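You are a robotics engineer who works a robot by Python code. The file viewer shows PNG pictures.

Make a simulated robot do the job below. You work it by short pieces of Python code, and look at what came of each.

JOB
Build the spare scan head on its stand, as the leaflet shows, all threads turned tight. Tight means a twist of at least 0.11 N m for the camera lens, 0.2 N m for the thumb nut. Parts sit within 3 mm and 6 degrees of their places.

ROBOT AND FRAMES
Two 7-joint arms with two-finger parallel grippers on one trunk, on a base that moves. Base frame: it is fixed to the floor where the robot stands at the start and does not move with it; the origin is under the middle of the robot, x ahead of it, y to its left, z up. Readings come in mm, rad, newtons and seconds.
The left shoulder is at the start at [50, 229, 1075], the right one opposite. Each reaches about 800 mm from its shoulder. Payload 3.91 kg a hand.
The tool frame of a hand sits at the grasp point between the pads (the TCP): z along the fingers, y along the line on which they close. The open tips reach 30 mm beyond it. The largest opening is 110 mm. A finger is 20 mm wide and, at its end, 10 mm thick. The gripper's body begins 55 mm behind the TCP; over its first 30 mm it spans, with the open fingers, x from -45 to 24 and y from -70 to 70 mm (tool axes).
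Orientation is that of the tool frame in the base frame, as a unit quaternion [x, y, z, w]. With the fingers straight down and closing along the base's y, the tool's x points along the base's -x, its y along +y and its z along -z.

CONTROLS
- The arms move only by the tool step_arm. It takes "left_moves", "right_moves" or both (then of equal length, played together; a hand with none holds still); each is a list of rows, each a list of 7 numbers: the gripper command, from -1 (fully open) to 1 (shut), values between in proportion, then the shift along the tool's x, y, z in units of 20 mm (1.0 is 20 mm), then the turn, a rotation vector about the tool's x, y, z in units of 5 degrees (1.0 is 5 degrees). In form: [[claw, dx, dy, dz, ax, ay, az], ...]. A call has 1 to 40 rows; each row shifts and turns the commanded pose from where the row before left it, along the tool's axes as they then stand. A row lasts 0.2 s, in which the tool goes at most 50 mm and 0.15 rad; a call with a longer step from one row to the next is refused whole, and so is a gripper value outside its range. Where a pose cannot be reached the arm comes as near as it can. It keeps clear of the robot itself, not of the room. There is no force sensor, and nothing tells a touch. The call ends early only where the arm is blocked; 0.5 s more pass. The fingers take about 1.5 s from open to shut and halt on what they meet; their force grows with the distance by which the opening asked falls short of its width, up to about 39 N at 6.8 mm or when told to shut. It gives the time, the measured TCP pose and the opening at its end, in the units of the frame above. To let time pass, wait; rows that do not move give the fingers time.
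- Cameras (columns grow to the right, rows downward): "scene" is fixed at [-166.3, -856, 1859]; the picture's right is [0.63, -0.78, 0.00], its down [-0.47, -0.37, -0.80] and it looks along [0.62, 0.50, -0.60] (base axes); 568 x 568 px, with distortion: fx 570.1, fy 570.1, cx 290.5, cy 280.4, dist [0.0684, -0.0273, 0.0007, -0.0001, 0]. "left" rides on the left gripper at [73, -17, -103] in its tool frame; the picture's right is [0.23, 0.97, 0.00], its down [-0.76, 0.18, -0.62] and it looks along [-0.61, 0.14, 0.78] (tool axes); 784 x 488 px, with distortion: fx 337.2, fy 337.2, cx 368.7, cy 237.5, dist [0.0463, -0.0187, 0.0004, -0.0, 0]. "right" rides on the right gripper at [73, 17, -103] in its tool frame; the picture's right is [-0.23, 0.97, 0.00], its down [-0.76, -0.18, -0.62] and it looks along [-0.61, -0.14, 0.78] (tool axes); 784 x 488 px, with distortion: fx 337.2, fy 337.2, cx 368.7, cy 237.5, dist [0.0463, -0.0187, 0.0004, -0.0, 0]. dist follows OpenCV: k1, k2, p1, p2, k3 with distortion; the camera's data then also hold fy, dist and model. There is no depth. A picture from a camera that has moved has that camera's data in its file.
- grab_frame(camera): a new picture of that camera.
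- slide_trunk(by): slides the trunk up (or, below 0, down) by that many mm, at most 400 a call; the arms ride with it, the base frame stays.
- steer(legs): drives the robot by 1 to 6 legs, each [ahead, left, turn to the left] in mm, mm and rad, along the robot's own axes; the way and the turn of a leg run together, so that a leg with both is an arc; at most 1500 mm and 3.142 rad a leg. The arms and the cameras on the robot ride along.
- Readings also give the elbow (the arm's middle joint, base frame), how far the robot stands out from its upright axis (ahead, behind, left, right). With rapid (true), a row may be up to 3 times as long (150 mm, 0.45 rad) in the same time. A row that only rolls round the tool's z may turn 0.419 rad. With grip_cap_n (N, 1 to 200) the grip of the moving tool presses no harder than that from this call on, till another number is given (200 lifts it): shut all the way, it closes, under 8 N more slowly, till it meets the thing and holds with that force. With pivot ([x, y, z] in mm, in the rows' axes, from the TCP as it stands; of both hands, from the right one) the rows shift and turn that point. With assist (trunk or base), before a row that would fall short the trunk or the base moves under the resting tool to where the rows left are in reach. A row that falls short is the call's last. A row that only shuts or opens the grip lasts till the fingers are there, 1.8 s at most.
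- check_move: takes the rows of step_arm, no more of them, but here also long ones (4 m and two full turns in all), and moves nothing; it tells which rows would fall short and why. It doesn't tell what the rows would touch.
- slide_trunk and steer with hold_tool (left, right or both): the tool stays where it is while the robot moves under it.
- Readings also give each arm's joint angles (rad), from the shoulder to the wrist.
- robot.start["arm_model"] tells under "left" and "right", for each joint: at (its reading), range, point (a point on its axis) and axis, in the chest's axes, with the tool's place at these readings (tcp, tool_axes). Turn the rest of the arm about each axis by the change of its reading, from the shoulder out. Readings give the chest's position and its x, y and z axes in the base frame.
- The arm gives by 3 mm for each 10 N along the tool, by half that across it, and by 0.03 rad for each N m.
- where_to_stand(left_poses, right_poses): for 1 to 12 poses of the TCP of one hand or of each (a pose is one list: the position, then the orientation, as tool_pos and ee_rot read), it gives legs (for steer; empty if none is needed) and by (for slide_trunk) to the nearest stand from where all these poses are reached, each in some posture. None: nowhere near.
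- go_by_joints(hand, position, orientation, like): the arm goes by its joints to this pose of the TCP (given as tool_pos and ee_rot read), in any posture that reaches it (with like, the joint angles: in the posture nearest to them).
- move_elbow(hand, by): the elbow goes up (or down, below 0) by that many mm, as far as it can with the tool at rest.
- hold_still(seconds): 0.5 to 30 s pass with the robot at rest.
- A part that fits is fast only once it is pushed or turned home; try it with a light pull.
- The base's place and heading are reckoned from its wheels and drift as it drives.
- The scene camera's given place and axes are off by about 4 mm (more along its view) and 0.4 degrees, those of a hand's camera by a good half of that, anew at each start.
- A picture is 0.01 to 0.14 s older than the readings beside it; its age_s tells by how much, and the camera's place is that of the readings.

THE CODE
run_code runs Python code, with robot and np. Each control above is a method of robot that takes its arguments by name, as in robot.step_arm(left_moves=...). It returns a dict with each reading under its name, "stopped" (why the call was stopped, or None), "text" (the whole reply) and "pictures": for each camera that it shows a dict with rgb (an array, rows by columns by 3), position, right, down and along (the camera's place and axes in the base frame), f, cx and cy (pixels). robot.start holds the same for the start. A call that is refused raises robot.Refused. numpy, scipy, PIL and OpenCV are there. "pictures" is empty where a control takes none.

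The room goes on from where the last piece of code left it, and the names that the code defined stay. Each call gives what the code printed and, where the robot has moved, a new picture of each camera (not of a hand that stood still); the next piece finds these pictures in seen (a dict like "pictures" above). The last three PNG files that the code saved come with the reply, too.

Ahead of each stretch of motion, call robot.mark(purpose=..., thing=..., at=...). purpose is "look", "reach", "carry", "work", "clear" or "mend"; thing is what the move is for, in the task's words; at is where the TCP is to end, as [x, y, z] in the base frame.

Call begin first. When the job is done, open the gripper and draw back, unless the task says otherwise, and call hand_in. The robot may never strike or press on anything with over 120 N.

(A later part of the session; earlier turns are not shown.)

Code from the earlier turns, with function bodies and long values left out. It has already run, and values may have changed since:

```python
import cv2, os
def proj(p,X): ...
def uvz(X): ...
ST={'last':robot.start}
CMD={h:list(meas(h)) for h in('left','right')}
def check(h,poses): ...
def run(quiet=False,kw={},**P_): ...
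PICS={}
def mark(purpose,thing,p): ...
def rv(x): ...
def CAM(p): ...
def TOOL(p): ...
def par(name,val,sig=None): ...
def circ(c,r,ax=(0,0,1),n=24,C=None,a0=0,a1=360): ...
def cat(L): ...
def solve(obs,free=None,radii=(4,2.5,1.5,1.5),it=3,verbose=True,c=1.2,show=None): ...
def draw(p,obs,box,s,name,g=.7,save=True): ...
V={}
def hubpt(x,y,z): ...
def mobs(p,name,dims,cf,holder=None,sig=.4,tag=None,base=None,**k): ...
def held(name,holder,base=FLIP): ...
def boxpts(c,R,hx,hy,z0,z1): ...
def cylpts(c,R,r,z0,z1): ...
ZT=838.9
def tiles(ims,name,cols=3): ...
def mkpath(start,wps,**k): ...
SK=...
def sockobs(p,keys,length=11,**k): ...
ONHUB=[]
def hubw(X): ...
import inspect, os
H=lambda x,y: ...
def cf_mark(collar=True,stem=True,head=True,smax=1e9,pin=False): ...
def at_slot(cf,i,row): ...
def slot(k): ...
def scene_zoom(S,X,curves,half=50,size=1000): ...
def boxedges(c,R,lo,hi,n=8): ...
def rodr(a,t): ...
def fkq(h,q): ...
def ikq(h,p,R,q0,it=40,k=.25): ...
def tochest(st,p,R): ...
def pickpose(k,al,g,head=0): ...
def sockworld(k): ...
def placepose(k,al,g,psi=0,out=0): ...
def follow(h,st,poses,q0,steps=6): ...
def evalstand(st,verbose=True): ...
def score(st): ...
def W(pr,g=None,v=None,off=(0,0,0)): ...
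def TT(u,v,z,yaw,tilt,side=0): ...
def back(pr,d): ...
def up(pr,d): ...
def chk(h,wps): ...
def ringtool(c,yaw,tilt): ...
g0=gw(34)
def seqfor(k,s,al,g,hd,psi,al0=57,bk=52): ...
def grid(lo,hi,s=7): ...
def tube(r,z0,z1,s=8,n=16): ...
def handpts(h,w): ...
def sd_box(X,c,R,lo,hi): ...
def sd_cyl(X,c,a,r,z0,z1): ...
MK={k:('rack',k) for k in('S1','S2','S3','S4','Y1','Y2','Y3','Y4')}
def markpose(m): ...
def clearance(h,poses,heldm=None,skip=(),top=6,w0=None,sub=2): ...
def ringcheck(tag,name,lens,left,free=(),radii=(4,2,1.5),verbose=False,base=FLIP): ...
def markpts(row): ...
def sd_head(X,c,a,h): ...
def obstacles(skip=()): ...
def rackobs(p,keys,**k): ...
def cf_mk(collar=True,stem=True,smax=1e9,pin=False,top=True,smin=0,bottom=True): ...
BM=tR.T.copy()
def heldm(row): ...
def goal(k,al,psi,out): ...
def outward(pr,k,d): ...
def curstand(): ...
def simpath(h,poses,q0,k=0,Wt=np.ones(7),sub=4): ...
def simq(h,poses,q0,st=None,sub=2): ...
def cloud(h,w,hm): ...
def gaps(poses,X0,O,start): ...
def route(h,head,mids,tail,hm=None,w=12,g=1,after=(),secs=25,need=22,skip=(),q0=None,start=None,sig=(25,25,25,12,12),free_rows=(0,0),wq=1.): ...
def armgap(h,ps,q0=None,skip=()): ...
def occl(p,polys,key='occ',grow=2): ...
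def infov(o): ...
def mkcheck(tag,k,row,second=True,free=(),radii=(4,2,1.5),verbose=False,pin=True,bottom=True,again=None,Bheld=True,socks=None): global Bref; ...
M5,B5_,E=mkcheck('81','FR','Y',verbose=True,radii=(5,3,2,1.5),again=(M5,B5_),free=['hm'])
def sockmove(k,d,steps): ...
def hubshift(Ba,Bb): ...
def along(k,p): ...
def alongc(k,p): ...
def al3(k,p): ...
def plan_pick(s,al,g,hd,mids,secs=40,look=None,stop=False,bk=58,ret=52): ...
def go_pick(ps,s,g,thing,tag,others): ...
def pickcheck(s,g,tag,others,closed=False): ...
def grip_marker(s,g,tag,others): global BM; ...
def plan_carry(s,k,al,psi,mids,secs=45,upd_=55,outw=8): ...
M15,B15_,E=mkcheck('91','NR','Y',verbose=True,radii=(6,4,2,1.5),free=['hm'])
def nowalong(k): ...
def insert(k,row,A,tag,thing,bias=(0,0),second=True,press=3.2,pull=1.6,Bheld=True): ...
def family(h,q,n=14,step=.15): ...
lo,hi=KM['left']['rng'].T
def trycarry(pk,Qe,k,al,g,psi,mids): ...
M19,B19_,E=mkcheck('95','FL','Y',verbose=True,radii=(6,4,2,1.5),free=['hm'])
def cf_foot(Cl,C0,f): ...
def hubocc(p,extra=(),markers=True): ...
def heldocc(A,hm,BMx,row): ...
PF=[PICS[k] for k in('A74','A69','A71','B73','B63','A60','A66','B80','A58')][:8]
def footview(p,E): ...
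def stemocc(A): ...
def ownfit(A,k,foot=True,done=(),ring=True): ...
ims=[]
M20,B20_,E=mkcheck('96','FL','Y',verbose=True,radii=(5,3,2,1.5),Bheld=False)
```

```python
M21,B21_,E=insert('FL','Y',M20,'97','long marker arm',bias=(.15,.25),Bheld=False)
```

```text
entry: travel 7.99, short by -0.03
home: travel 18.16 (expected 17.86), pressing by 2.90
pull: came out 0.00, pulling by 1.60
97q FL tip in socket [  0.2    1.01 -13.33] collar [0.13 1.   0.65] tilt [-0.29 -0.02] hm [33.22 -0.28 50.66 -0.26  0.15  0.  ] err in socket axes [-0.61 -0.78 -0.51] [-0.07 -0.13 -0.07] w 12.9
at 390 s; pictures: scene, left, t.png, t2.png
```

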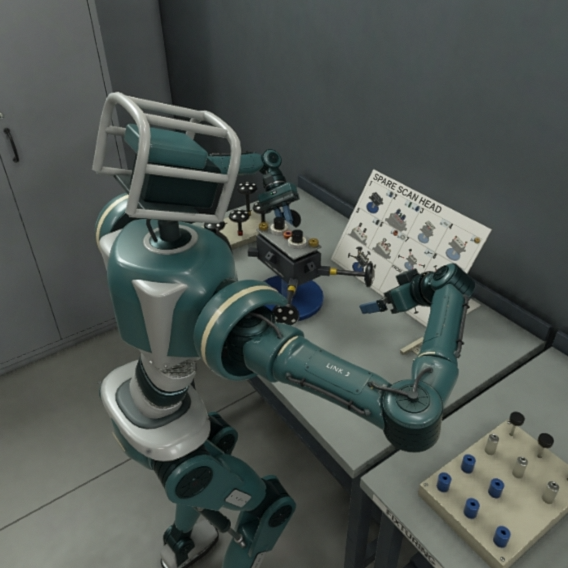

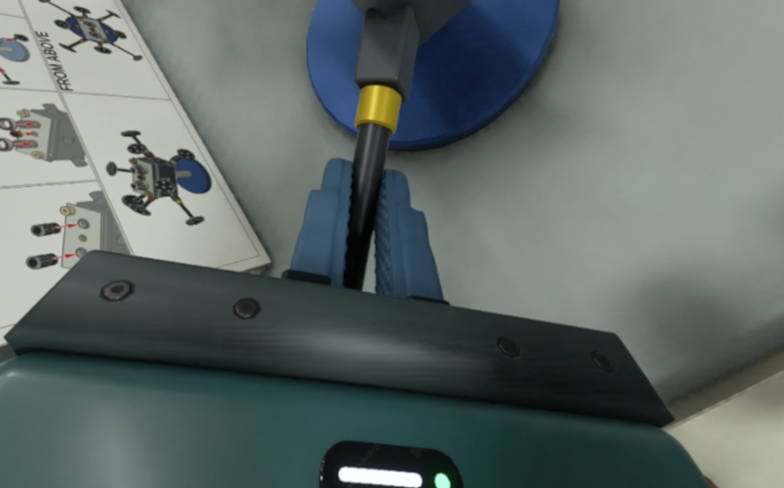

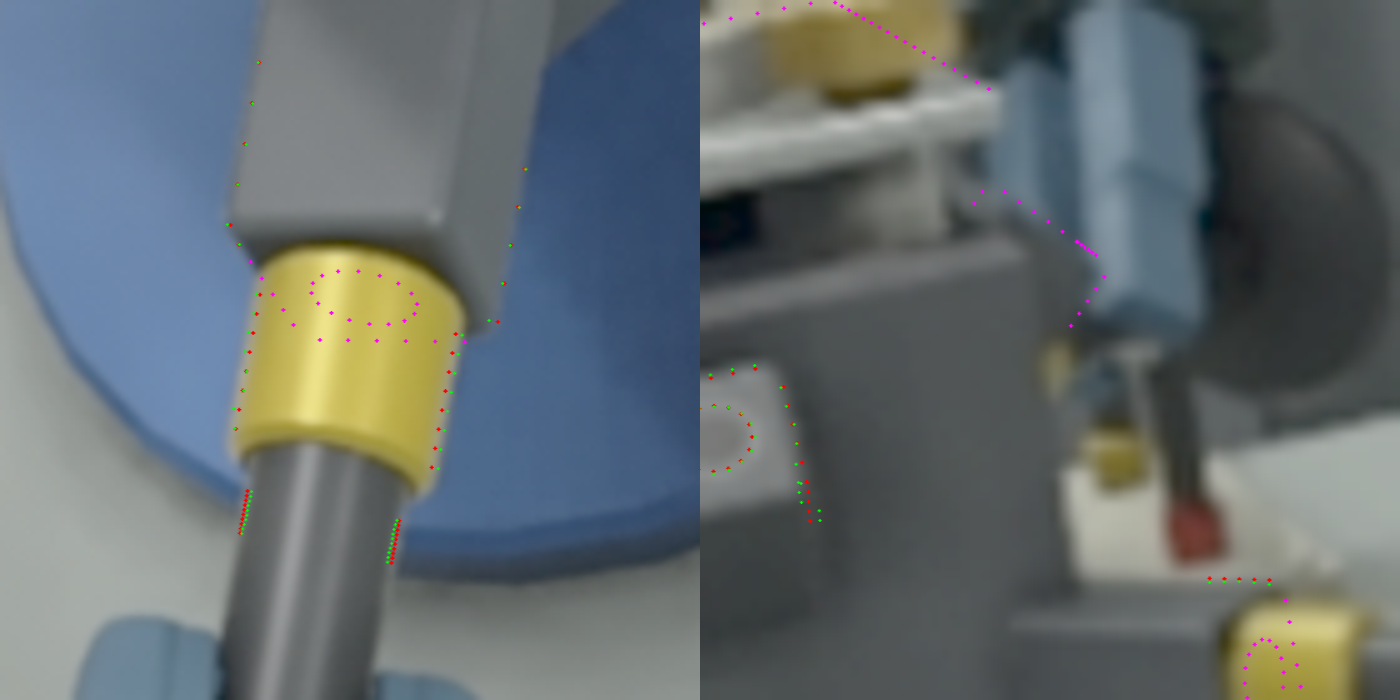

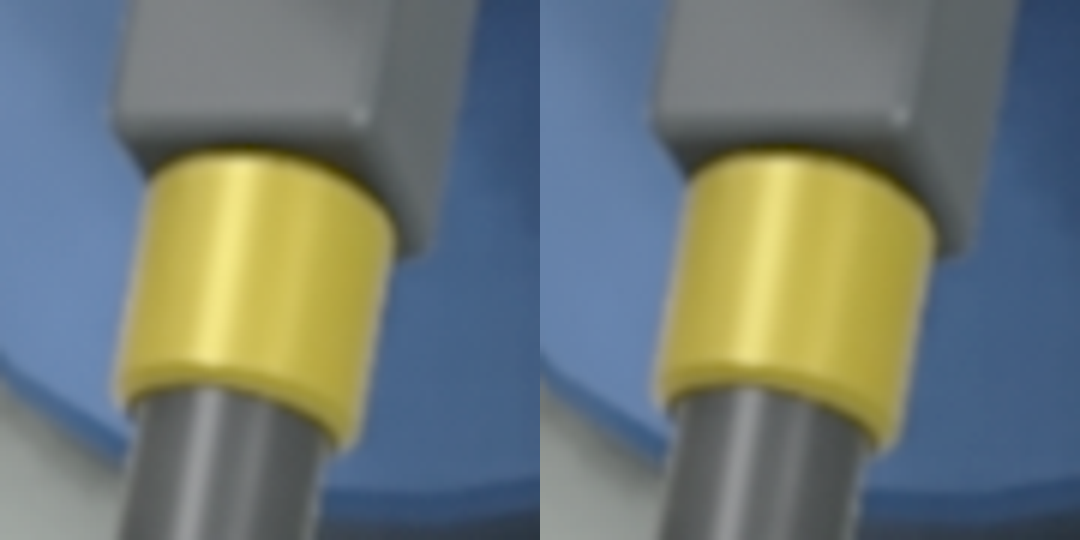

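```python
MK['Y3']=('hub','FL');q0=ST['last']['left_joint angles']
ps=plan_pick('Y4',55,41,-10,[(880,420,1070,15,5),(860,540,1045,-5,35),(842,600,1000,-10,48)],secs=45)
Qe=simq('left',ps,q0)[0][-1];pk=pickpose('Y4',55,41,-10)
for psi in(-20,-35,-50): trycarry(pk,Qe,'NL',55,41,psi,[(900,590,1030,0,40),(760,440,1080,70,0)])
```

```text
tries 132 cost 23.6 [[845.0, 416.0, 1095.0, -14.0, 6.0], [890.0, 538.0, 1035.0, -16.0, 31.0], [820.0, 583.0, 999.0, -20.0, 42.0]]
rows 22 err 0.4 min margins [1.07 1.   0.68 0.6  0.15 0.26 1.78] end q [ 1.33  1.3  -1.77  1.1   2.71 -0.43 -1.22] fastest joint 0.23 gaps [10, 12, 15, 20, 27, 35, 44, 52, 62, 73, 83, 90, 88, 55, 31, 31, 29, 18, 17, 14, 11, 11]
left 22 rows; nearest: finger-Y3stem 10@0, finger-Y4stem 11@20, finger-Y3head 12@1, body-Y4head 16@21, finger-Y4head 17@18, body-S3head 17@21, finger-S4head 26@21
(62, 'S2head', 21) every row is in reach
NL -20 29 end [ 2.2   1.84 -2.13  2.25  2.   -1.24  2.83] margins [0.71 0.72 0.32 0.26 0.17 0.31 0.17] err 0.4 fastest 0.45
NL -35 30 end [ 2.14  1.76 -2.17  2.09  2.25 -1.27  2.77] margins [0.72 0.81 0.28 0.42 0.17 0.3  0.24] err 0.4 fastest 0.45
NL -50 32 end [ 2.07  1.67 -2.23  1.94  2.5  -1.31  2.68] margins [0.72 0.9  0.25 0.57 0.17 0.28 0.31] err 0.4 fastest 0.44
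at 390 s; pictures: scene
```

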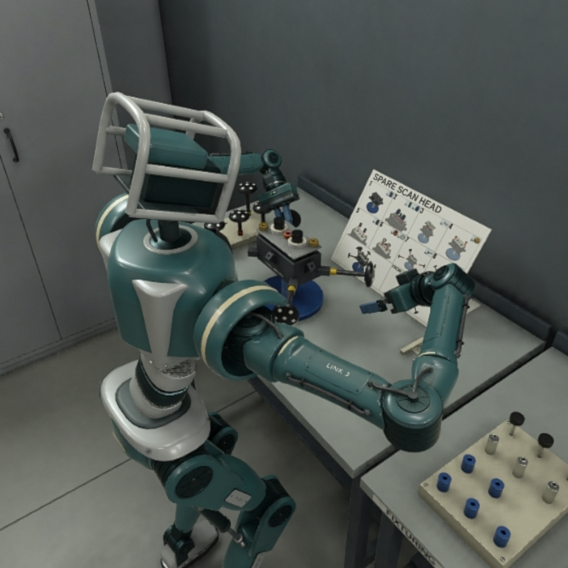

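```python
ps=plan_pick('Y4',51,42,-8,[(845,416,1095,-14,6),(890,538,1035,-16,31),(828,590,1002,-16,42)],secs=25)
Q,Er,El=simq('left',ps,q0);ok=Er.max()<1 and np.minimum(hi-Q,Q-lo).min()>.15 and 'every row' in check('left',ps)
d=gaps(ps,cloud('left',34,None),obstacles(),(CMD['left'][0],CMD['left'][1],g0));ok&=d[2:-3].min()>13
print(ok)
if ok: M22,E=go_pick(ps,'Y4',42,'long marker arm','98',['S4'])
```

```text
tries 72 cost 22.7 [[858.0, 432.0, 1098.0, 2.0, 0.0], [880.0, 539.0, 1038.0, -8.0, 34.0], [834.0, 624.0, 996.0, -14.0, 29.0]]
rows 22 err 0.4 min margins [1.04 1.08 0.73 0.6  0.42 0.25 2.07] end q [ 1.37  1.3  -1.78  1.13  2.44 -0.44 -0.94] fastest joint 0.21 gaps [10, 12, 15, 19, 27, 36, 50, 63, 76, 87, 95, 89, 67, 42, 30, 30, 27, 18, 15, 13, 11, 11]
left 22 rows; nearest: finger-Y3stem 10@0, finger-Y4stem 11@20, finger-Y3head 12@1, finger-Y4head 14@19, body-S3head 15@21, finger-S4head 24@21, finger-rack 30@21
(67, 'S2head', 21) every row is in reach
True
left t 395.7 uvz [914.9  596.09 919.9 ] err [ 0.81 -1.9   0.48] rot err deg [ 0.16  0.13 -0.14] w 33.7 q [1.346, 1.299, -1.747, 1.133, 2.423, -0.44, -0.927] elbow [ 500.45  535.41 1151.  ] chest z 1175.4
d_M98 [ 0.32  1.84 -0.24  0.   -0.05 -0.06] +- [0.19 0.05 0.11 0.05 0.1  0.1 ]
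M98/Y4 n41 0.26; M98/S4 n43 0.36
grip point in tool [ 0.52  0.06 23.59] axis [-0.78 -0.   -0.63] err [ 0.64 -0.07  0.15] [-0.17  0.05 -0.11]
at 396 s; pictures: scene, left, t.png
```

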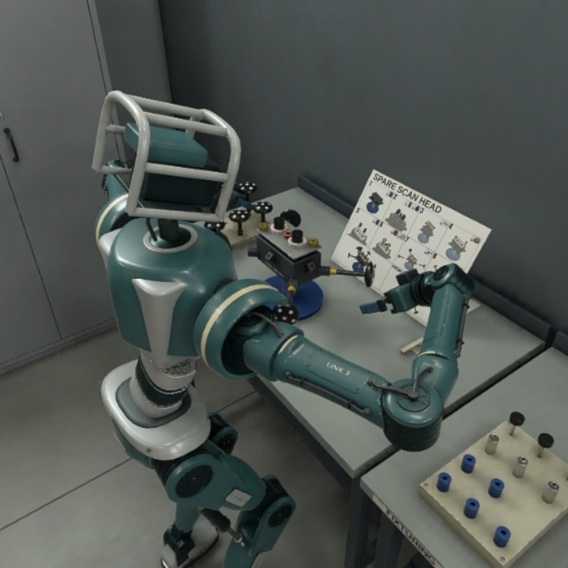

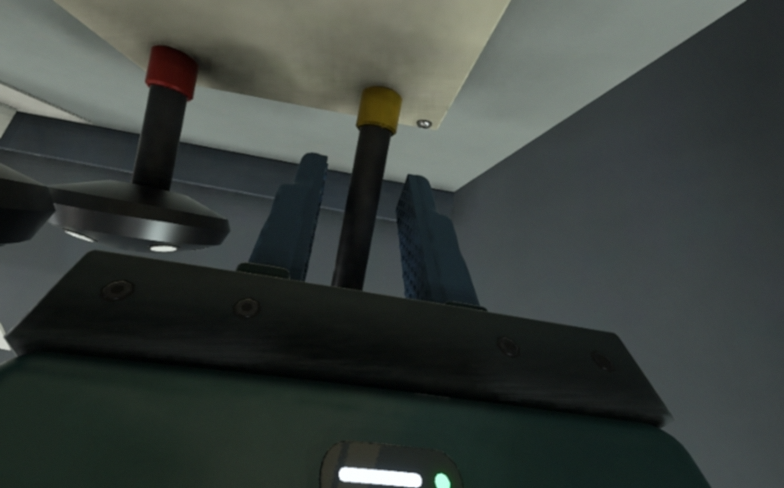

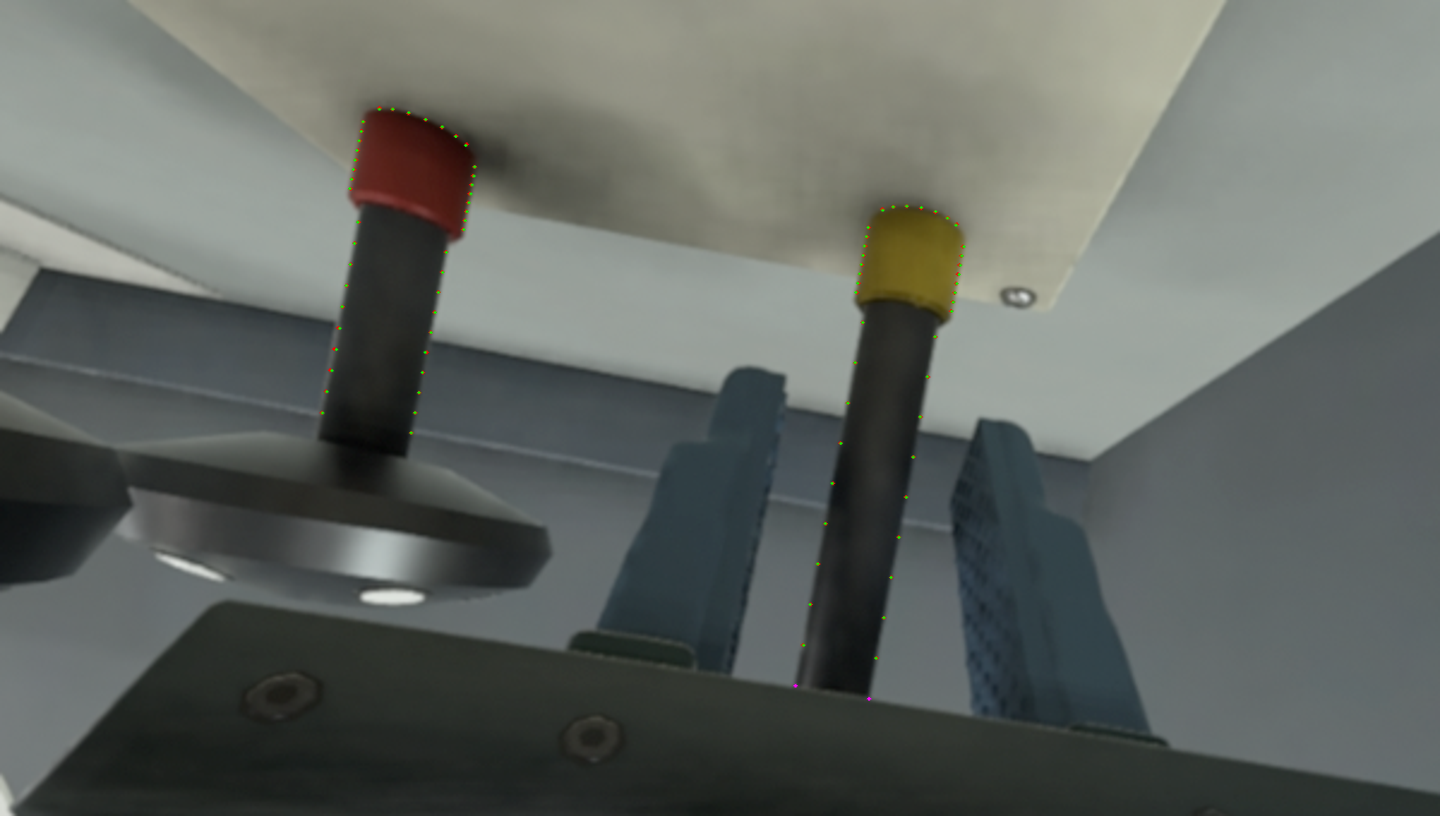

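```python
M23=grip_marker('Y4',42,'99',['S4']);print(ST['last']['chest axes'])
ps=plan_carry('Y4','NL',51,-35,[(900,600,1010,5,42),(800,500,1070,50,10),(725,400,1070,95,-15)],secs=55)
```

```text
width 12.8 t 396.5
d_M99 [-0.03  2.12  0.16  0.08 -0.08 -0.09] +- [0.19 0.07 0.11 0.06 0.1  0.1 ]
M99/Y4 n41 0.33; M99/S4 n43 0.37
grip point in tool [ 0.67 -0.21 24.1 ] axis [-0.78 -0.   -0.63] err [0.38 0.22 0.58] [-0.12  0.02 -0.11]
in hand [33.31 -0.12 50.53]
[[0.9749, -0.2227, 0.0], [0.2227, 0.9749, 0.0], [0.0, 0.0, 1.0]]
tries 157 cost 29.4 [[927.0, 637.0, 1003.0, 6.0, 43.0], [870.0, 449.0, 1057.0, 49.0, 6.0], [727.0, 385.0, 1032.0, 83.0, -15.0]]
rows 30 err 0.4 min margins [0.85 0.74 0.34 0.42 0.45 0.46 0.33] end q [ 2.02  1.78 -2.19  2.09  2.26 -1.13  2.64] fastest joint 0.29 gaps [-10, -3, 14, 36, 56, 64, 42, 28, 25, 27, 33, 49, 65, 77, 84, 82, 65, 54, 48, 45, 42, 40, 40, 40, 40, 41, 40, 19, 9, 5]
left 30 rows; nearest: pin-rack -10@0, pin-sockNL 5@29, pin-table 11@0, body-S3head 16@0, pin-S4head 25@8, pin-S3head 27@9, pin-hub 30@29, finger-S4head 34@0, body-S3stem 43@0
(71, 'S2head', 0) every row is in reach [[0.0, 0.0, 4.7], [0.0, 0.0, 18.2], [1.4, 3.5, 39.1], [8.5, 20.9, 63.1]]
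at 397 s; pictures: scene, left, t.png
```

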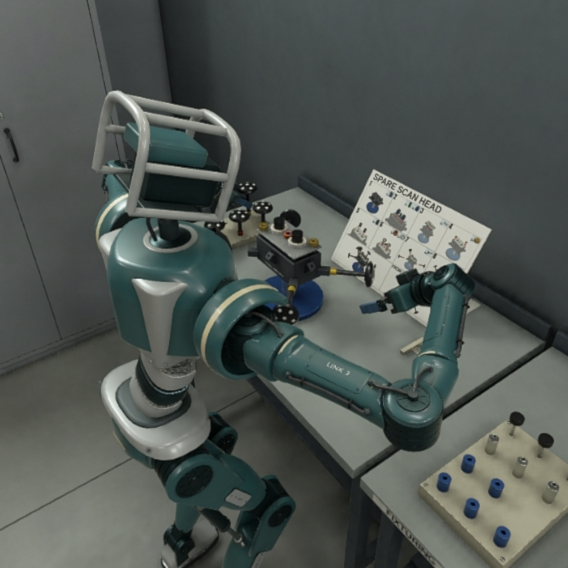

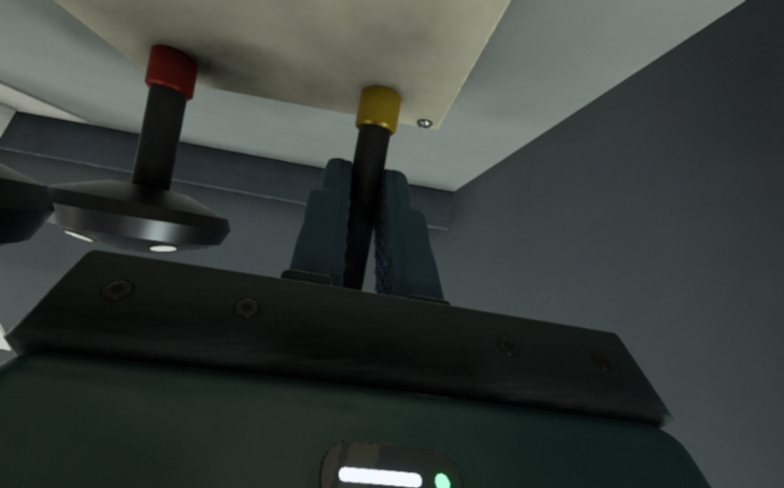

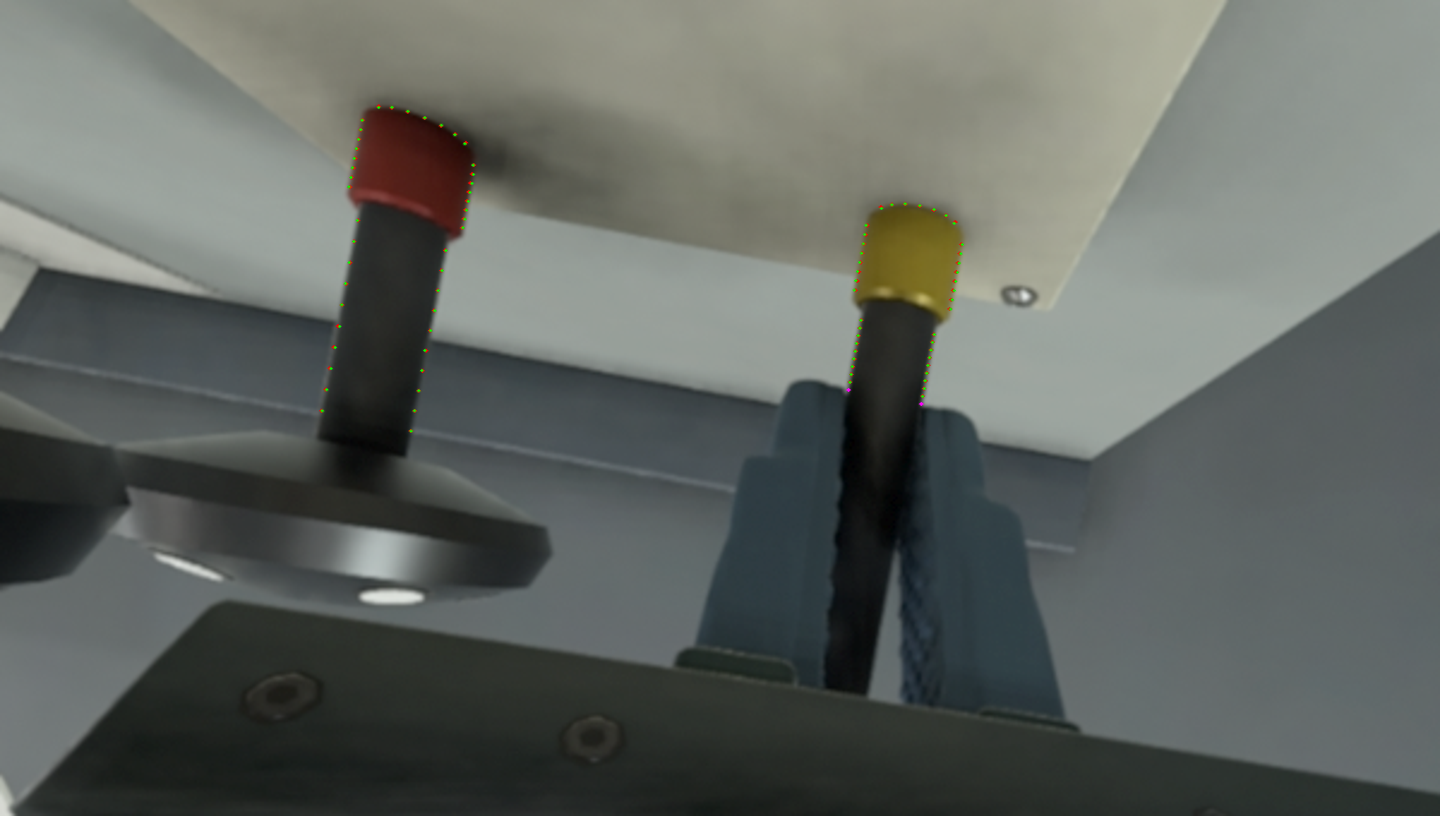

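```python
ps=plan_carry('Y4','NL',51,-35,[(915,592,1015,6,43),(860,455,1060,49,6),(727,385,1036,83,-15)],secs=0)
q0=ST['last']['left_joint angles'];Q,Er,El=simq('left',ps,q0)
d=gaps(ps,cloud('left',12,heldm('Y')),obstacles(),(CMD['left'][0],CMD['left'][1],1));ok=Er.max()<1 and np.minimum(hi-Q,Q-lo).min()>.15 and 'every row' in check('left',ps) and d[3:-3].min()>18
print(ok)
if ok:
    mark('carry','long marker arm',W(goal('NL',51,-35,0))[0])
    run(left=ps+[ps[-1]]*3)
    M24,B24_,E=mkcheck('100','NL','Y',verbose=True,radii=(6,4,2,1.5),free=['hm'],Bheld=False);print(al3('NL',M24),M24['est']);ownfit(M24,'NL',True,done=('Y1','Y2','Y3'))
```

```text
tries 0 cost 30.5 [[915.0, 592.0, 1015.0, 6.0, 43.0], [860.0, 455.0, 1060.0, 49.0, 6.0], [727.0, 385.0, 1036.0, 83.0, -15.0]]
rows 30 err 0.4 min margins [0.9  0.75 0.4  0.42 0.45 0.42 0.34] end q [ 1.96  1.77 -2.14  2.09  2.27 -1.11  2.63] fastest joint 0.43 gaps [-10, -3, 14, 39, 44, 36, 27, 25, 27, 28, 38, 52, 66, 80, 87, 84, 67, 56, 49, 46, 43, 41, 41, 41, 41, 42, 40, 19, 9, 5]
left 30 rows; nearest: pin-rack -10@0, pin-sockNL 5@29, pin-table 11@0, body-S3head 16@0, pin-S4head 25@7, pin-S3head 27@8, pin-hub 30@29, finger-S4head 34@0, body-S3stem 43@0
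(71, 'S2head', 0) every row is in reach [[0.0, 0.0, 4.7], [0.0, 0.0, 18.3], [0.3, -0.6, 39.4], [1.7, -3.7, 68.5]]
True
left t 403.2 uvz [678.47 324.72 984.7 ] err [-1.1  -1.55 -1.17] rot err deg [-0.   -0.11 -0.26] w 12.8 q [1.923, 1.768, -2.093, 2.101, 2.276, -1.121, 2.651] elbow [ 365.25  542.2  1143.2 ] chest z 1167.9
d_B100 [ 0.73 -0.16 -1.17  0.14  0.   -0.02] +- [0.48 0.72 0.47 0.08 0.09 0.08]
d_M100 [ 0.54  0.28 -0.91  0.05  0.04  0.01] +- [0.2  0.49 0.44 0.15 0.15 0.18]
hm [33.4  -0.2  49.9  -0.02 -0.09  0.  ] +- [0.12 0.05 0.39 0.18 0.29 0.  ]
M100/sock n17 0.22; M100/sring n13 0.15; M100/held n59 0.44; B100/plate n14 0.09; B100/sock n63 0.46; B100/sring n16 0.17
100 NL tip in socket [-0.03 -2.08  4.54] collar [-0.01 -1.99 18.53] tilt [0.04 0.38] hm [33.4  -0.2  49.9  -0.02 -0.09  0.  ] err in socket axes [ 0.44 -2.1  -0.86] [0.12 0.32 0.11] w 12.8
(74.72, 75.01, np.float64(73.59)) [[678.47 324.72 984.7 ]
 [680.43 325.12 984.15]
 [678.58 325.36 985.44]
 [679.57 326.26 985.87]]
M100 foot pose change in socket axes [-0.36  0.95  0.43] [0.48 0.84 0.04 0.31 0.13 0.1 ] [('sock', 14, 0.28), ('sring', 9, 0.12), ('foot', 12, 0.36)]
at 403 s; pictures: scene, left, t.png
```

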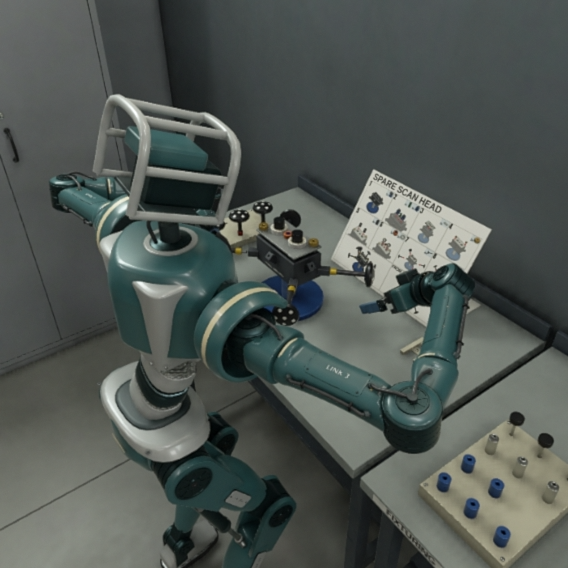

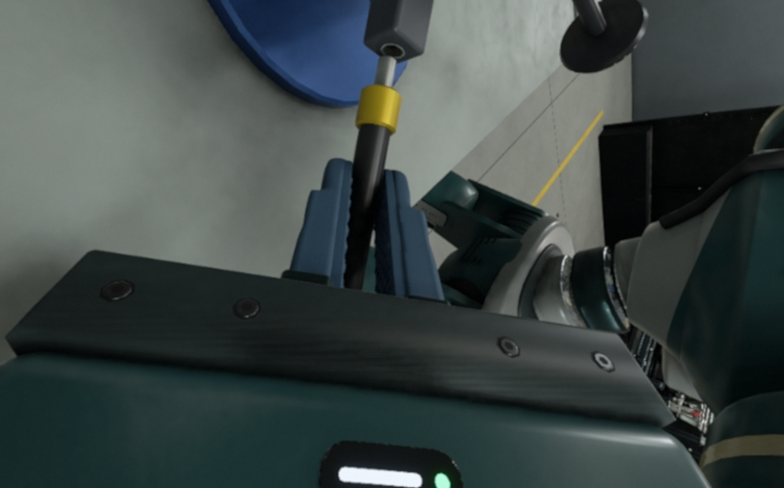

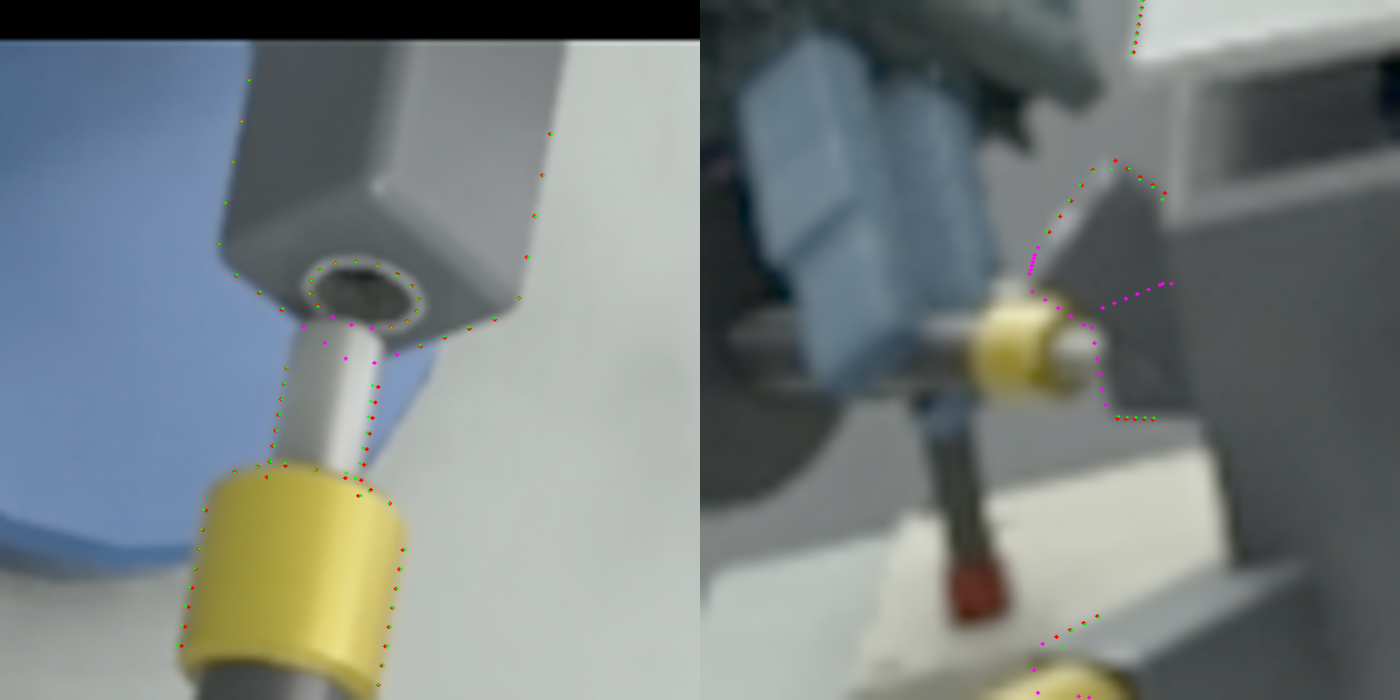

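```python
M24,B24_,E=mkcheck('100','NL','Y',verbose=True,radii=(3,2,1.5),again=(M24,B24_),Bheld=True)
c,R=held('hm',M24,BM);sc,S=sockworld('NL');tip=S.T@(c-R[:,2]*14-sc)
sockmove('NL',(-tip[0],min(2.2,-tip[1])),[.6,1.2,1.2,1.2])
M25,B25_,E=mkcheck('101','NL','Y',verbose=True,radii=(4,2,1.5),Bheld=True);print(al3('NL',M25),M25['est']);ownfit(M25,'NL',True,done=('Y1','Y2','Y3'));ownfit(M25,'NL',False);
```

```text
d_B100 [ 0.87  0.06 -0.76  0.05 -0.    0.01] +- [0.5  0.73 0.45 0.07 0.09 0.08]
d_M100 [ 0.63  1.39  0.1   0.07  0.07 -0.01] +- [0.2  0.31 0.27 0.14 0.14 0.18]
M100/sock n17 0.34; M100/sring n13 0.14; M100/held n59 0.43; B100/plate n12 0.08; B100/sock n62 0.46; B100/sring n16 0.16; B100/held n29 0.62
100 NL tip in socket [-0.85 -1.11  5.27] collar [-0.85 -1.01 19.25] tilt [0.02 0.41] hm [33.4  -0.2  49.9  -0.02 -0.09  0.  ] err in socket axes [-0.42 -1.09 -0.15] [0.14 0.35 0.08] w 12.8
d_B101 [ 0.39 -0.17 -0.69  0.07 -0.08 -0.02] +- [0.49 0.73 0.45 0.07 0.09 0.08]
d_M101 [-0.44  1.06  0.21  0.09  0.09 -0.08] +- [0.2  0.3  0.27 0.14 0.14 0.18]
M101/sock n0 0.00; M101/sock n16 0.36; M101/sring n10 0.16; M101/held n58 0.43; B101/plate n14 0.12; B101/sock n60 0.46; B101/sring n16 0.16; B101/held n32 0.64
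101 NL tip in socket [-0.13  0.64  3.42] collar [-0.13  0.74 17.41] tilt [0.   0.41] hm [33.4  -0.2  49.9  -0.02 -0.09  0.  ] err in socket axes [-0.58 -0.45 -0.8 ] [0.13 0.35 0.06] w 12.8
(72.59, 73.81, np.float64(71.45)) [[680.75 324.   986.4 ]
 [681.47 323.12 985.79]
 [681.42 323.98 987.05]
 [679.83 324.82 986.98]]
M101 foot pose change in socket axes [ 0.37  0.02 -0.17] [-0.58  0.67  0.22  0.3   0.14  0.05] [('sock', 14, 0.28), ('sring', 5, 0.09), ('foot', 13, 0.37)]
M101 no foot pose change in socket axes [ 0.87 -1.12 -0.71] [-0.54 -0.06 -0.91  0.03  0.03 -0.04] [('sock', 14, 0.21), ('sring', 5, 0.09)]
at 404 s; pictures: scene, t.png
```

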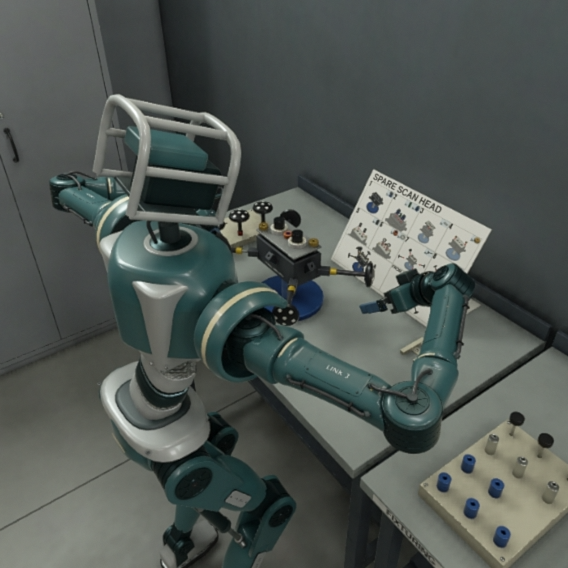

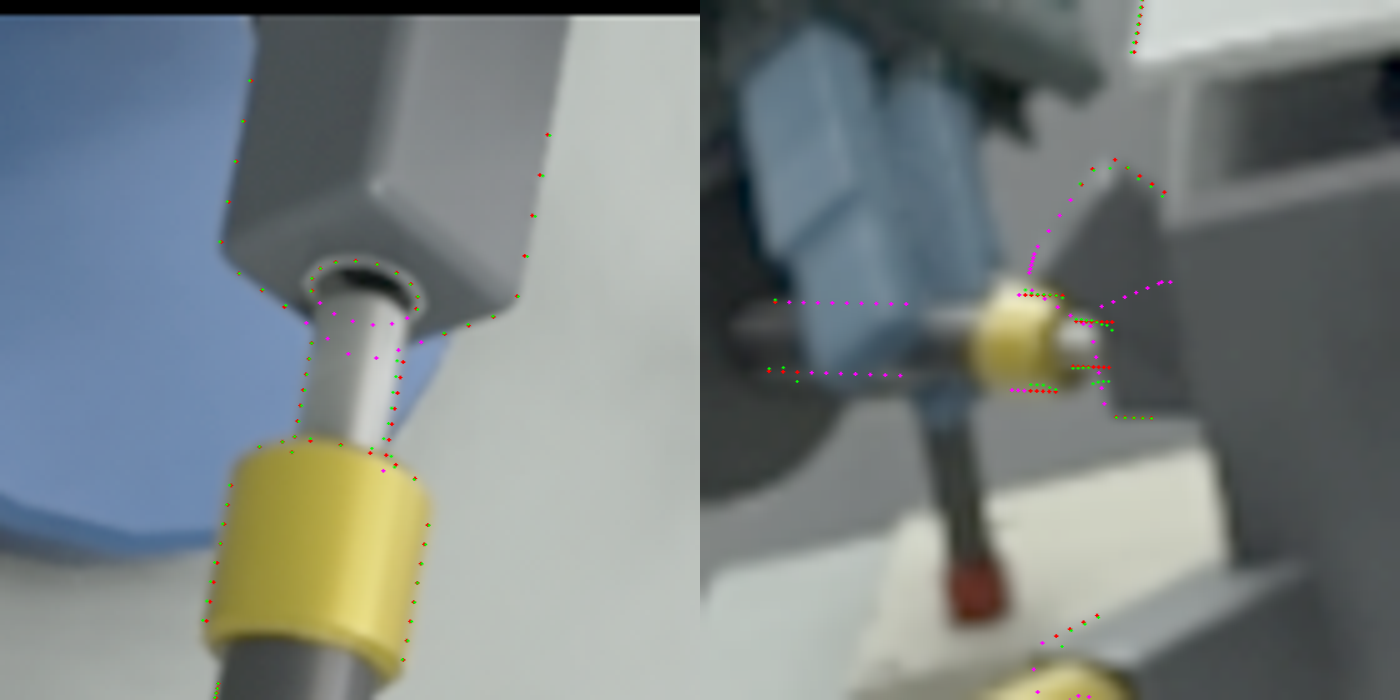

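```python
M26,B26_,E=insert('NL','Y',M25,'102','long marker arm',bias=(-.35,.65),Bheld=True);print(ownfit(M26,'NL',True,done=('Y1','Y2','Y3'))[0])
```

```text
entry: travel 6.47, short by 0.36
home: travel 17.23 (expected 16.73), pressing by 2.70
pull: came out 0.00, pulling by 1.60
102q NL tip in socket [  0.97  -1.19 -13.8 ] collar [ 0.98 -1.17  0.18] tilt [0.03 0.09] hm [33.4  -0.2  49.9  -0.02 -0.09  0.  ] err in socket axes [ 0.79 -2.68 -2.3 ] [-0.05  0.07  0.09] w 12.8
numpy/_core/_methods.py:222: RuntimeWarning: Degrees of freedom <= 0 for slice
  ret = _var(a, axis=axis, dtype=dtype, out=out, ddof=ddof,
numpy/_core/_methods.py:180: RuntimeWarning: invalid value encountered in divide
  arrmean = um.true_divide(arrmean, div, out=arrmean,
numpy/_core/_methods.py:214: RuntimeWarning: invalid value encountered in scalar divide
  ret = ret.dtype.type(ret / rcount)
M102q foot pose change in socket axes [-0.11  0.47  0.81] [-1.11  0.41 -0.52  0.15 -0.03  0.23] [('sock', 10, 0.2), ('sring', 0, nan), ('foot', 14, 0.48)]
[-1.11  0.41 -0.52  0.15 -0.03  0.23]
at 407 s; pictures: scene, left, t.png, t2.png
```

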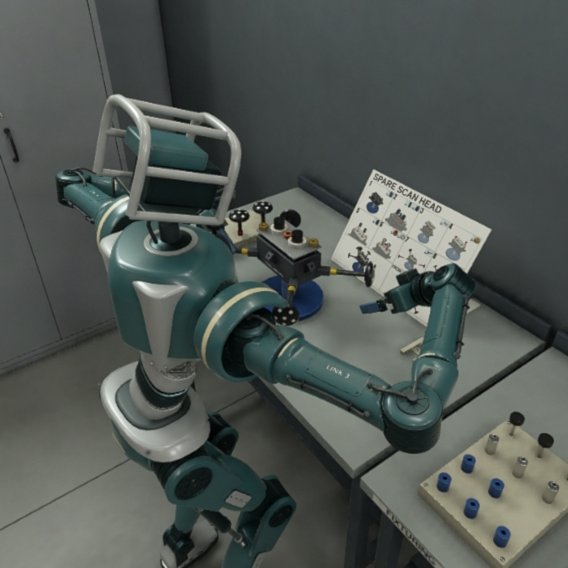

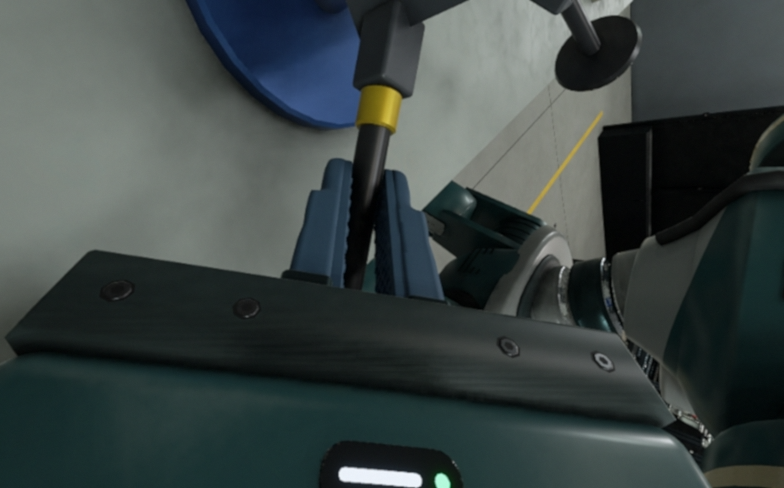

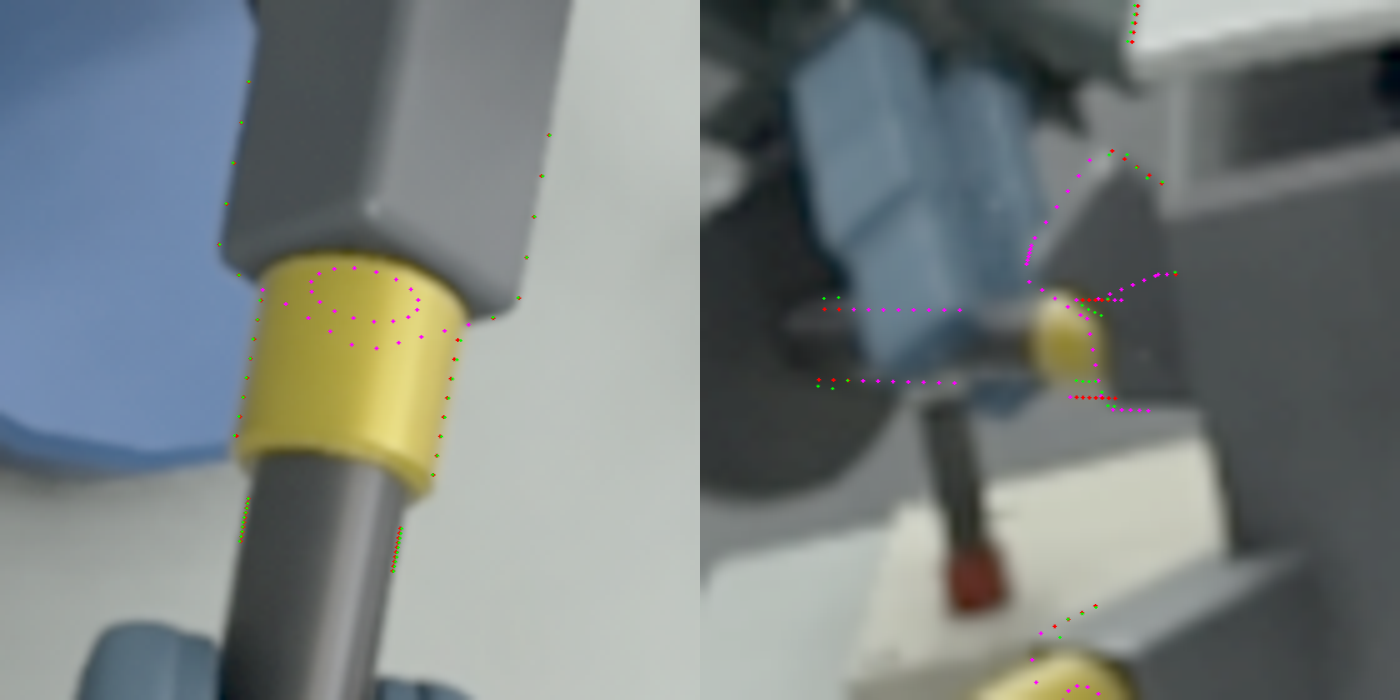

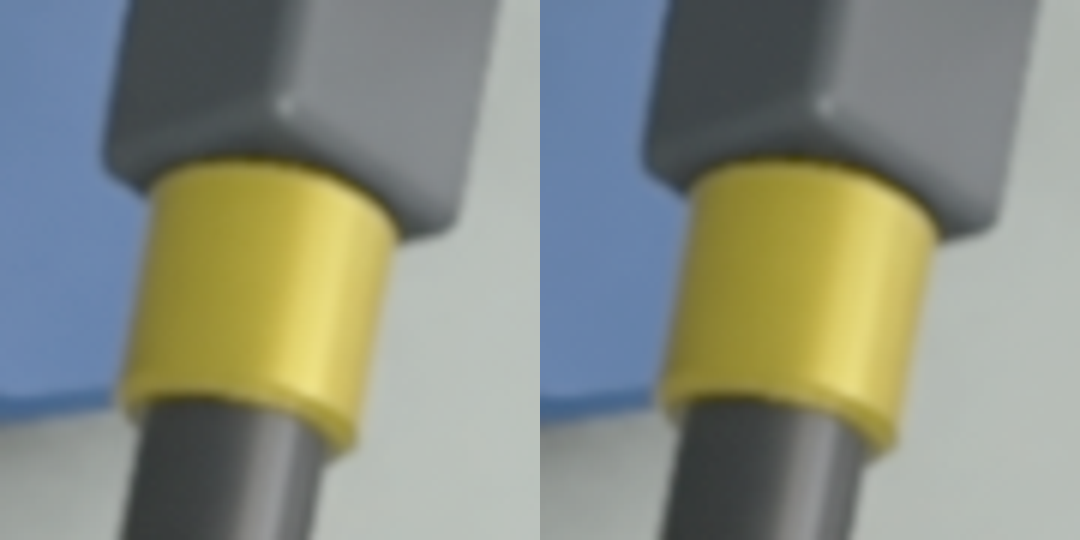

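```python
MK['Y4']=('hub','NL');q0=ST['last']['left_joint angles']
ps=plan_pick('S1',60,31.5,5,[(660,400,1050,80,-5),(640,470,1030,35,25),(590,500,965,8,48)],secs=55,stop=True,bk=50)
pk=pickpose('S1',60,31.5,5);Qe=simq('left',ps+[W(pk,g0)],q0)[0][-1];print(Qe)
trycarry(pk,Qe,'R',60,31.5,0,[(665,480,1010,-15,50),(730,300,1130,-50,25),(780,100,1140,-85,15)])
```

```text
tries 143 cost 52.4 [[835.0, 600.0, 1026.0, 79.0, -21.0], [710.0, 499.0, 1016.0, 40.0, 17.0], [602.0, 500.0, 1002.0, 13.0, 52.0]]
rows 28 err 0.3 min margins [0.79 0.   0.42 0.05 0.53 0.24 0.33] end q [ 1.35  2.38 -2.12  2.3   1.53  0.1  -0.33] fastest joint 0.42 gaps [9, 10, 12, 14, 30, 55, 52, 49, 51, 50, 56, 65, 67, 62, 59, 55, 44, 42, 41, 42, 36, 34, 34, 34, 33, 15, 5, 6]
left 28 rows; nearest: finger-S1head 4@26, finger-Y4stem 9@0, finger-Y4head 12@0, finger-S1stem 30@27, finger-sockNL 36@0, finger-S2head 40@18, finger-rack 45@27
(101, 'Y4head', 0) every row is in reach
[ 1.34  2.15 -2.14  2.22  2.08  0.23 -0.8 ]
R 0 21 end [-1.15  2.57  1.45  1.76  2.02 -1.3  -0.31] margins [0.   0.   0.45 0.2  0.41 0.61 2.18] err 72.5 fastest 0.52
at 407 s; pictures: scene
```

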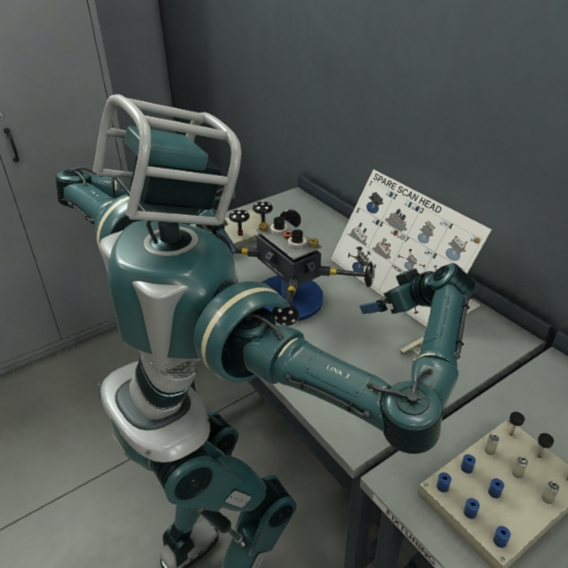

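```python
p0,Q0=CMD['left'];start=(p0,Q0,g0)
for hd in(-20,-35,-50,-65):
    pk=pickpose('S1',60,31.5,hd);b=back(pk,62)[0]
    for mids in([(690,450,1045,75,-5),(690,560,1030,10,20),(b[0]-3,b[1]+5,975,hd+8,50)],[(730,480,1045,70,-10),(720,610,1020,5,15),(b[0],b[1]+15,975,hd+8,48)]):
        ps=mkpath(start,[(p0-Q0[:,2]*52,Q0,g0,26)]+[W(TT(*m),g0) for m in mids]+[W(back(pk,55),g0,34),W(pk,g0,20)],blend=40,w=.135)
        Q,Er,El=simq('left',ps,q0);print(hd,len(ps),Q[-1],'margins',np.minimum(hi-Q,Q-lo).min(0),Er.max().round(1),'fast %.2f'%np.abs(np.diff(Q,axis=0)).max(),El[-1].round())
    trycarry(pk,Q[-1],'R',60,31.5,0,[(690,500,1005,hd-10,55),(790,330,1110,-70,35),(790,100,1150,-88,15)])
```

```text
-20 32 [ 2.23  2.51 -2.23  1.95  1.9  -0.91 -1.11] margins [0.74 0.   0.34 0.38 0.56 0.24 0.33] 0.4 fast 0.27 [ 225.  424. 1012.]
-20 33 [ 2.23  2.51 -2.23  1.95  1.89 -0.92 -1.11] margins [0.73 0.   0.34 0.42 0.55 0.26 0.33] 0.4 fast 0.24 [ 225.  423. 1011.]
R 0 21 end [ 2.17  0.37 -1.93  1.74  2.21 -1.14 -0.42] margins [0.71 0.06 0.35 0.51 0.6  0.73 1.91] err 0.3 fastest 0.16
-35 34 [ 2.45  2.48 -2.23  1.76  1.91 -1.29 -1.27] margins [0.51 0.09 0.34 0.42 0.56 0.23 0.33] 0.4 fast 0.21 [268. 434. 980.]
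-35 34 [ 2.43  2.46 -2.23  1.76  1.93 -1.27 -1.28] margins [0.54 0.1  0.34 0.42 0.55 0.26 0.33] 0.4 fast 0.19 [266. 437. 986.]
R 0 20 end [ 2.31  0.31 -2.1   1.74  2.39 -1.03 -0.54] margins [0.45 0.11 0.24 0.6  0.44 0.64 1.73] err 0.2 fastest 0.19
-50 35 [ 2.48  2.29 -2.33  1.57  2.06 -1.45 -1.48] margins [0.49 0.27 0.24 0.42 0.56 0.24 0.33] 0.4 fast 0.20 [ 297.  474. 1008.]
-50 35 [ 2.44  2.27 -2.33  1.57  2.1  -1.42 -1.5 ] margins [0.53 0.3  0.23 0.42 0.55 0.26 0.33] 0.4 fast 0.18 [ 295.  478. 1016.]
R 0 20 end [ 2.3   0.31 -2.1   1.74  2.38 -1.04 -0.53] margins [0.48 0.3  0.25 0.6  0.44 0.52 1.51] err 0.2 fastest 0.16
-65 37 [ 2.5   2.07 -2.51  1.39  2.24 -1.56 -1.72] margins [0.47 0.46 0.05 0.42 0.56 0.23 0.33] 0.4 fast 0.19 [ 335.  511. 1049.]
-65 37 [ 2.43  2.02 -2.52  1.39  2.31 -1.52 -1.76] margins [0.53 0.54 0.05 0.42 0.55 0.26 0.33] 0.4 fast 0.17 [ 335.  517. 1063.]
R 0 20 end [ 2.29  0.32 -2.08  1.74  2.36 -1.05 -0.52] margins [0.53 0.54 0.07 0.6  0.46 0.41 1.26] err 0.2 fastest 0.15
at 407 s; pictures: none, as the robot has not moved
```

```python
pk=pickpose('S1',60,31,-42);b=back(pk,66)[0];print(b)
ps=plan_pick('S1',60,31,-42,[(690,450,1045,75,-5),(670,545,1020,10,25),(b[0]-3,b[1]+3,968,-34,52)],secs=50,stop=True,bk=60)
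```

```text
[603.65 554.48 938.32]
tries 132 cost 34.5 [[848.0, 390.0, 1070.0, 88.0, -23.0], [815.0, 385.0, 1001.0, 24.0, 11.0], [568.0, 600.0, 995.0, -32.0, 45.0]]
rows 32 err 0.4 min margins [0.52 0.18 0.3  0.38 0.54 0.47 0.33] end q [ 2.38  2.37 -2.1   1.61  2.06 -1.5  -1.41] fastest joint 0.30 gaps [9, 10, 17, 26, 38, 54, 71, 77, 76, 64, 58, 55, 52, 49, 49, 49, 49, 50, 52, 58, 57, 35, 26, 27, 27, 22, 29, 46, 62, 43, 19, 14]
left 32 rows; nearest: finger-Y4stem 9@0, finger-Y4head 12@0, finger-S1head 12@31, finger-S2head 26@22, finger-sockNL 36@0, finger-S1stem 39@31, finger-S2stem 45@22
(101, 'Y4head', 0) every row is in reach
at 407 s; pictures: scene
```

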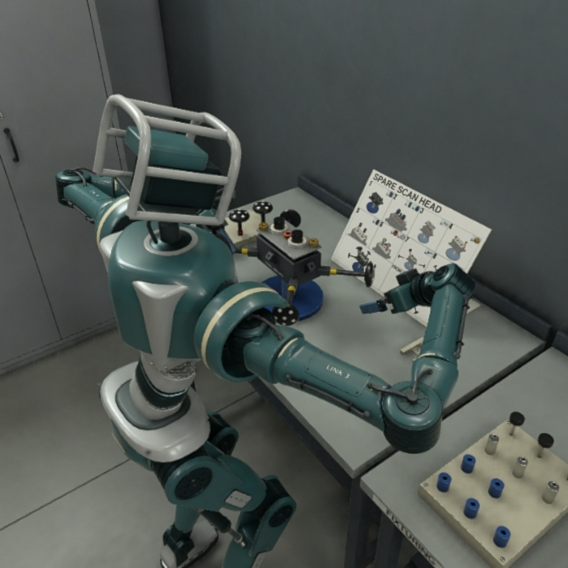

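```python
srcR=inspect.getsource(route).replace('+.004*np.linalg.norm','+.03*np.linalg.norm');exec(srcR)
ps=plan_pick('S1',60,31,-42,[(690,450,1040,75,-5),(665,545,1015,10,25),(595,565,975,-34,50)],secs=50,stop=True,bk=60)
print(np.array([uvz(x[0]) for x in ps[::2]]).round().tolist())
```

```text
tries 140 cost 44.5 [[731.0, 368.0, 1039.0, 113.0, -36.0], [690.0, 465.0, 1025.0, -18.0, 31.0], [588.0, 556.0, 983.0, -37.0, 48.0]]
rows 32 err 0.4 min margins [0.54 0.2  0.29 0.33 0.56 0.53 0.33] end q [ 2.35  2.37 -2.1   1.61  2.08 -1.48 -1.42] fastest joint 0.31 gaps [9, 10, 15, 18, 21, 25, 30, 35, 38, 37, 36, 35, 37, 40, 44, 50, 58, 64, 63, 63, 62, 60, 59, 58, 58, 53, 38, 32, 33, 33, 17, 14]
left 32 rows; nearest: finger-Y4stem 9@0, finger-Y4head 12@0, finger-S1head 12@31, finger-sockNL 36@0, finger-S1stem 39@31, finger-rack 49@31, finger-S2head 58@26
(101, 'Y4head', 0) every row is in reach
[[690.0, 320.0, 992.0], [690.0, 355.0, 1022.0], [707.0, 360.0, 1029.0], [724.0, 365.0, 1036.0], [730.0, 374.0, 1038.0], [726.0, 384.0, 1037.0], [721.0, 395.0, 1035.0], [717.0, 405.0, 1034.0], [713.0, 416.0, 1032.0], [708.0, 426.0, 1031.0], [704.0, 437.0, 1029.0], [699.0, 448.0, 1028.0], [695.0, 458.0, 1026.0], [664.0, 490.0, 1014.0], [605.0, 542.0, 989.0], [606.0, 552.0, 944.0]]
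at 407 s; pictures: scene
```

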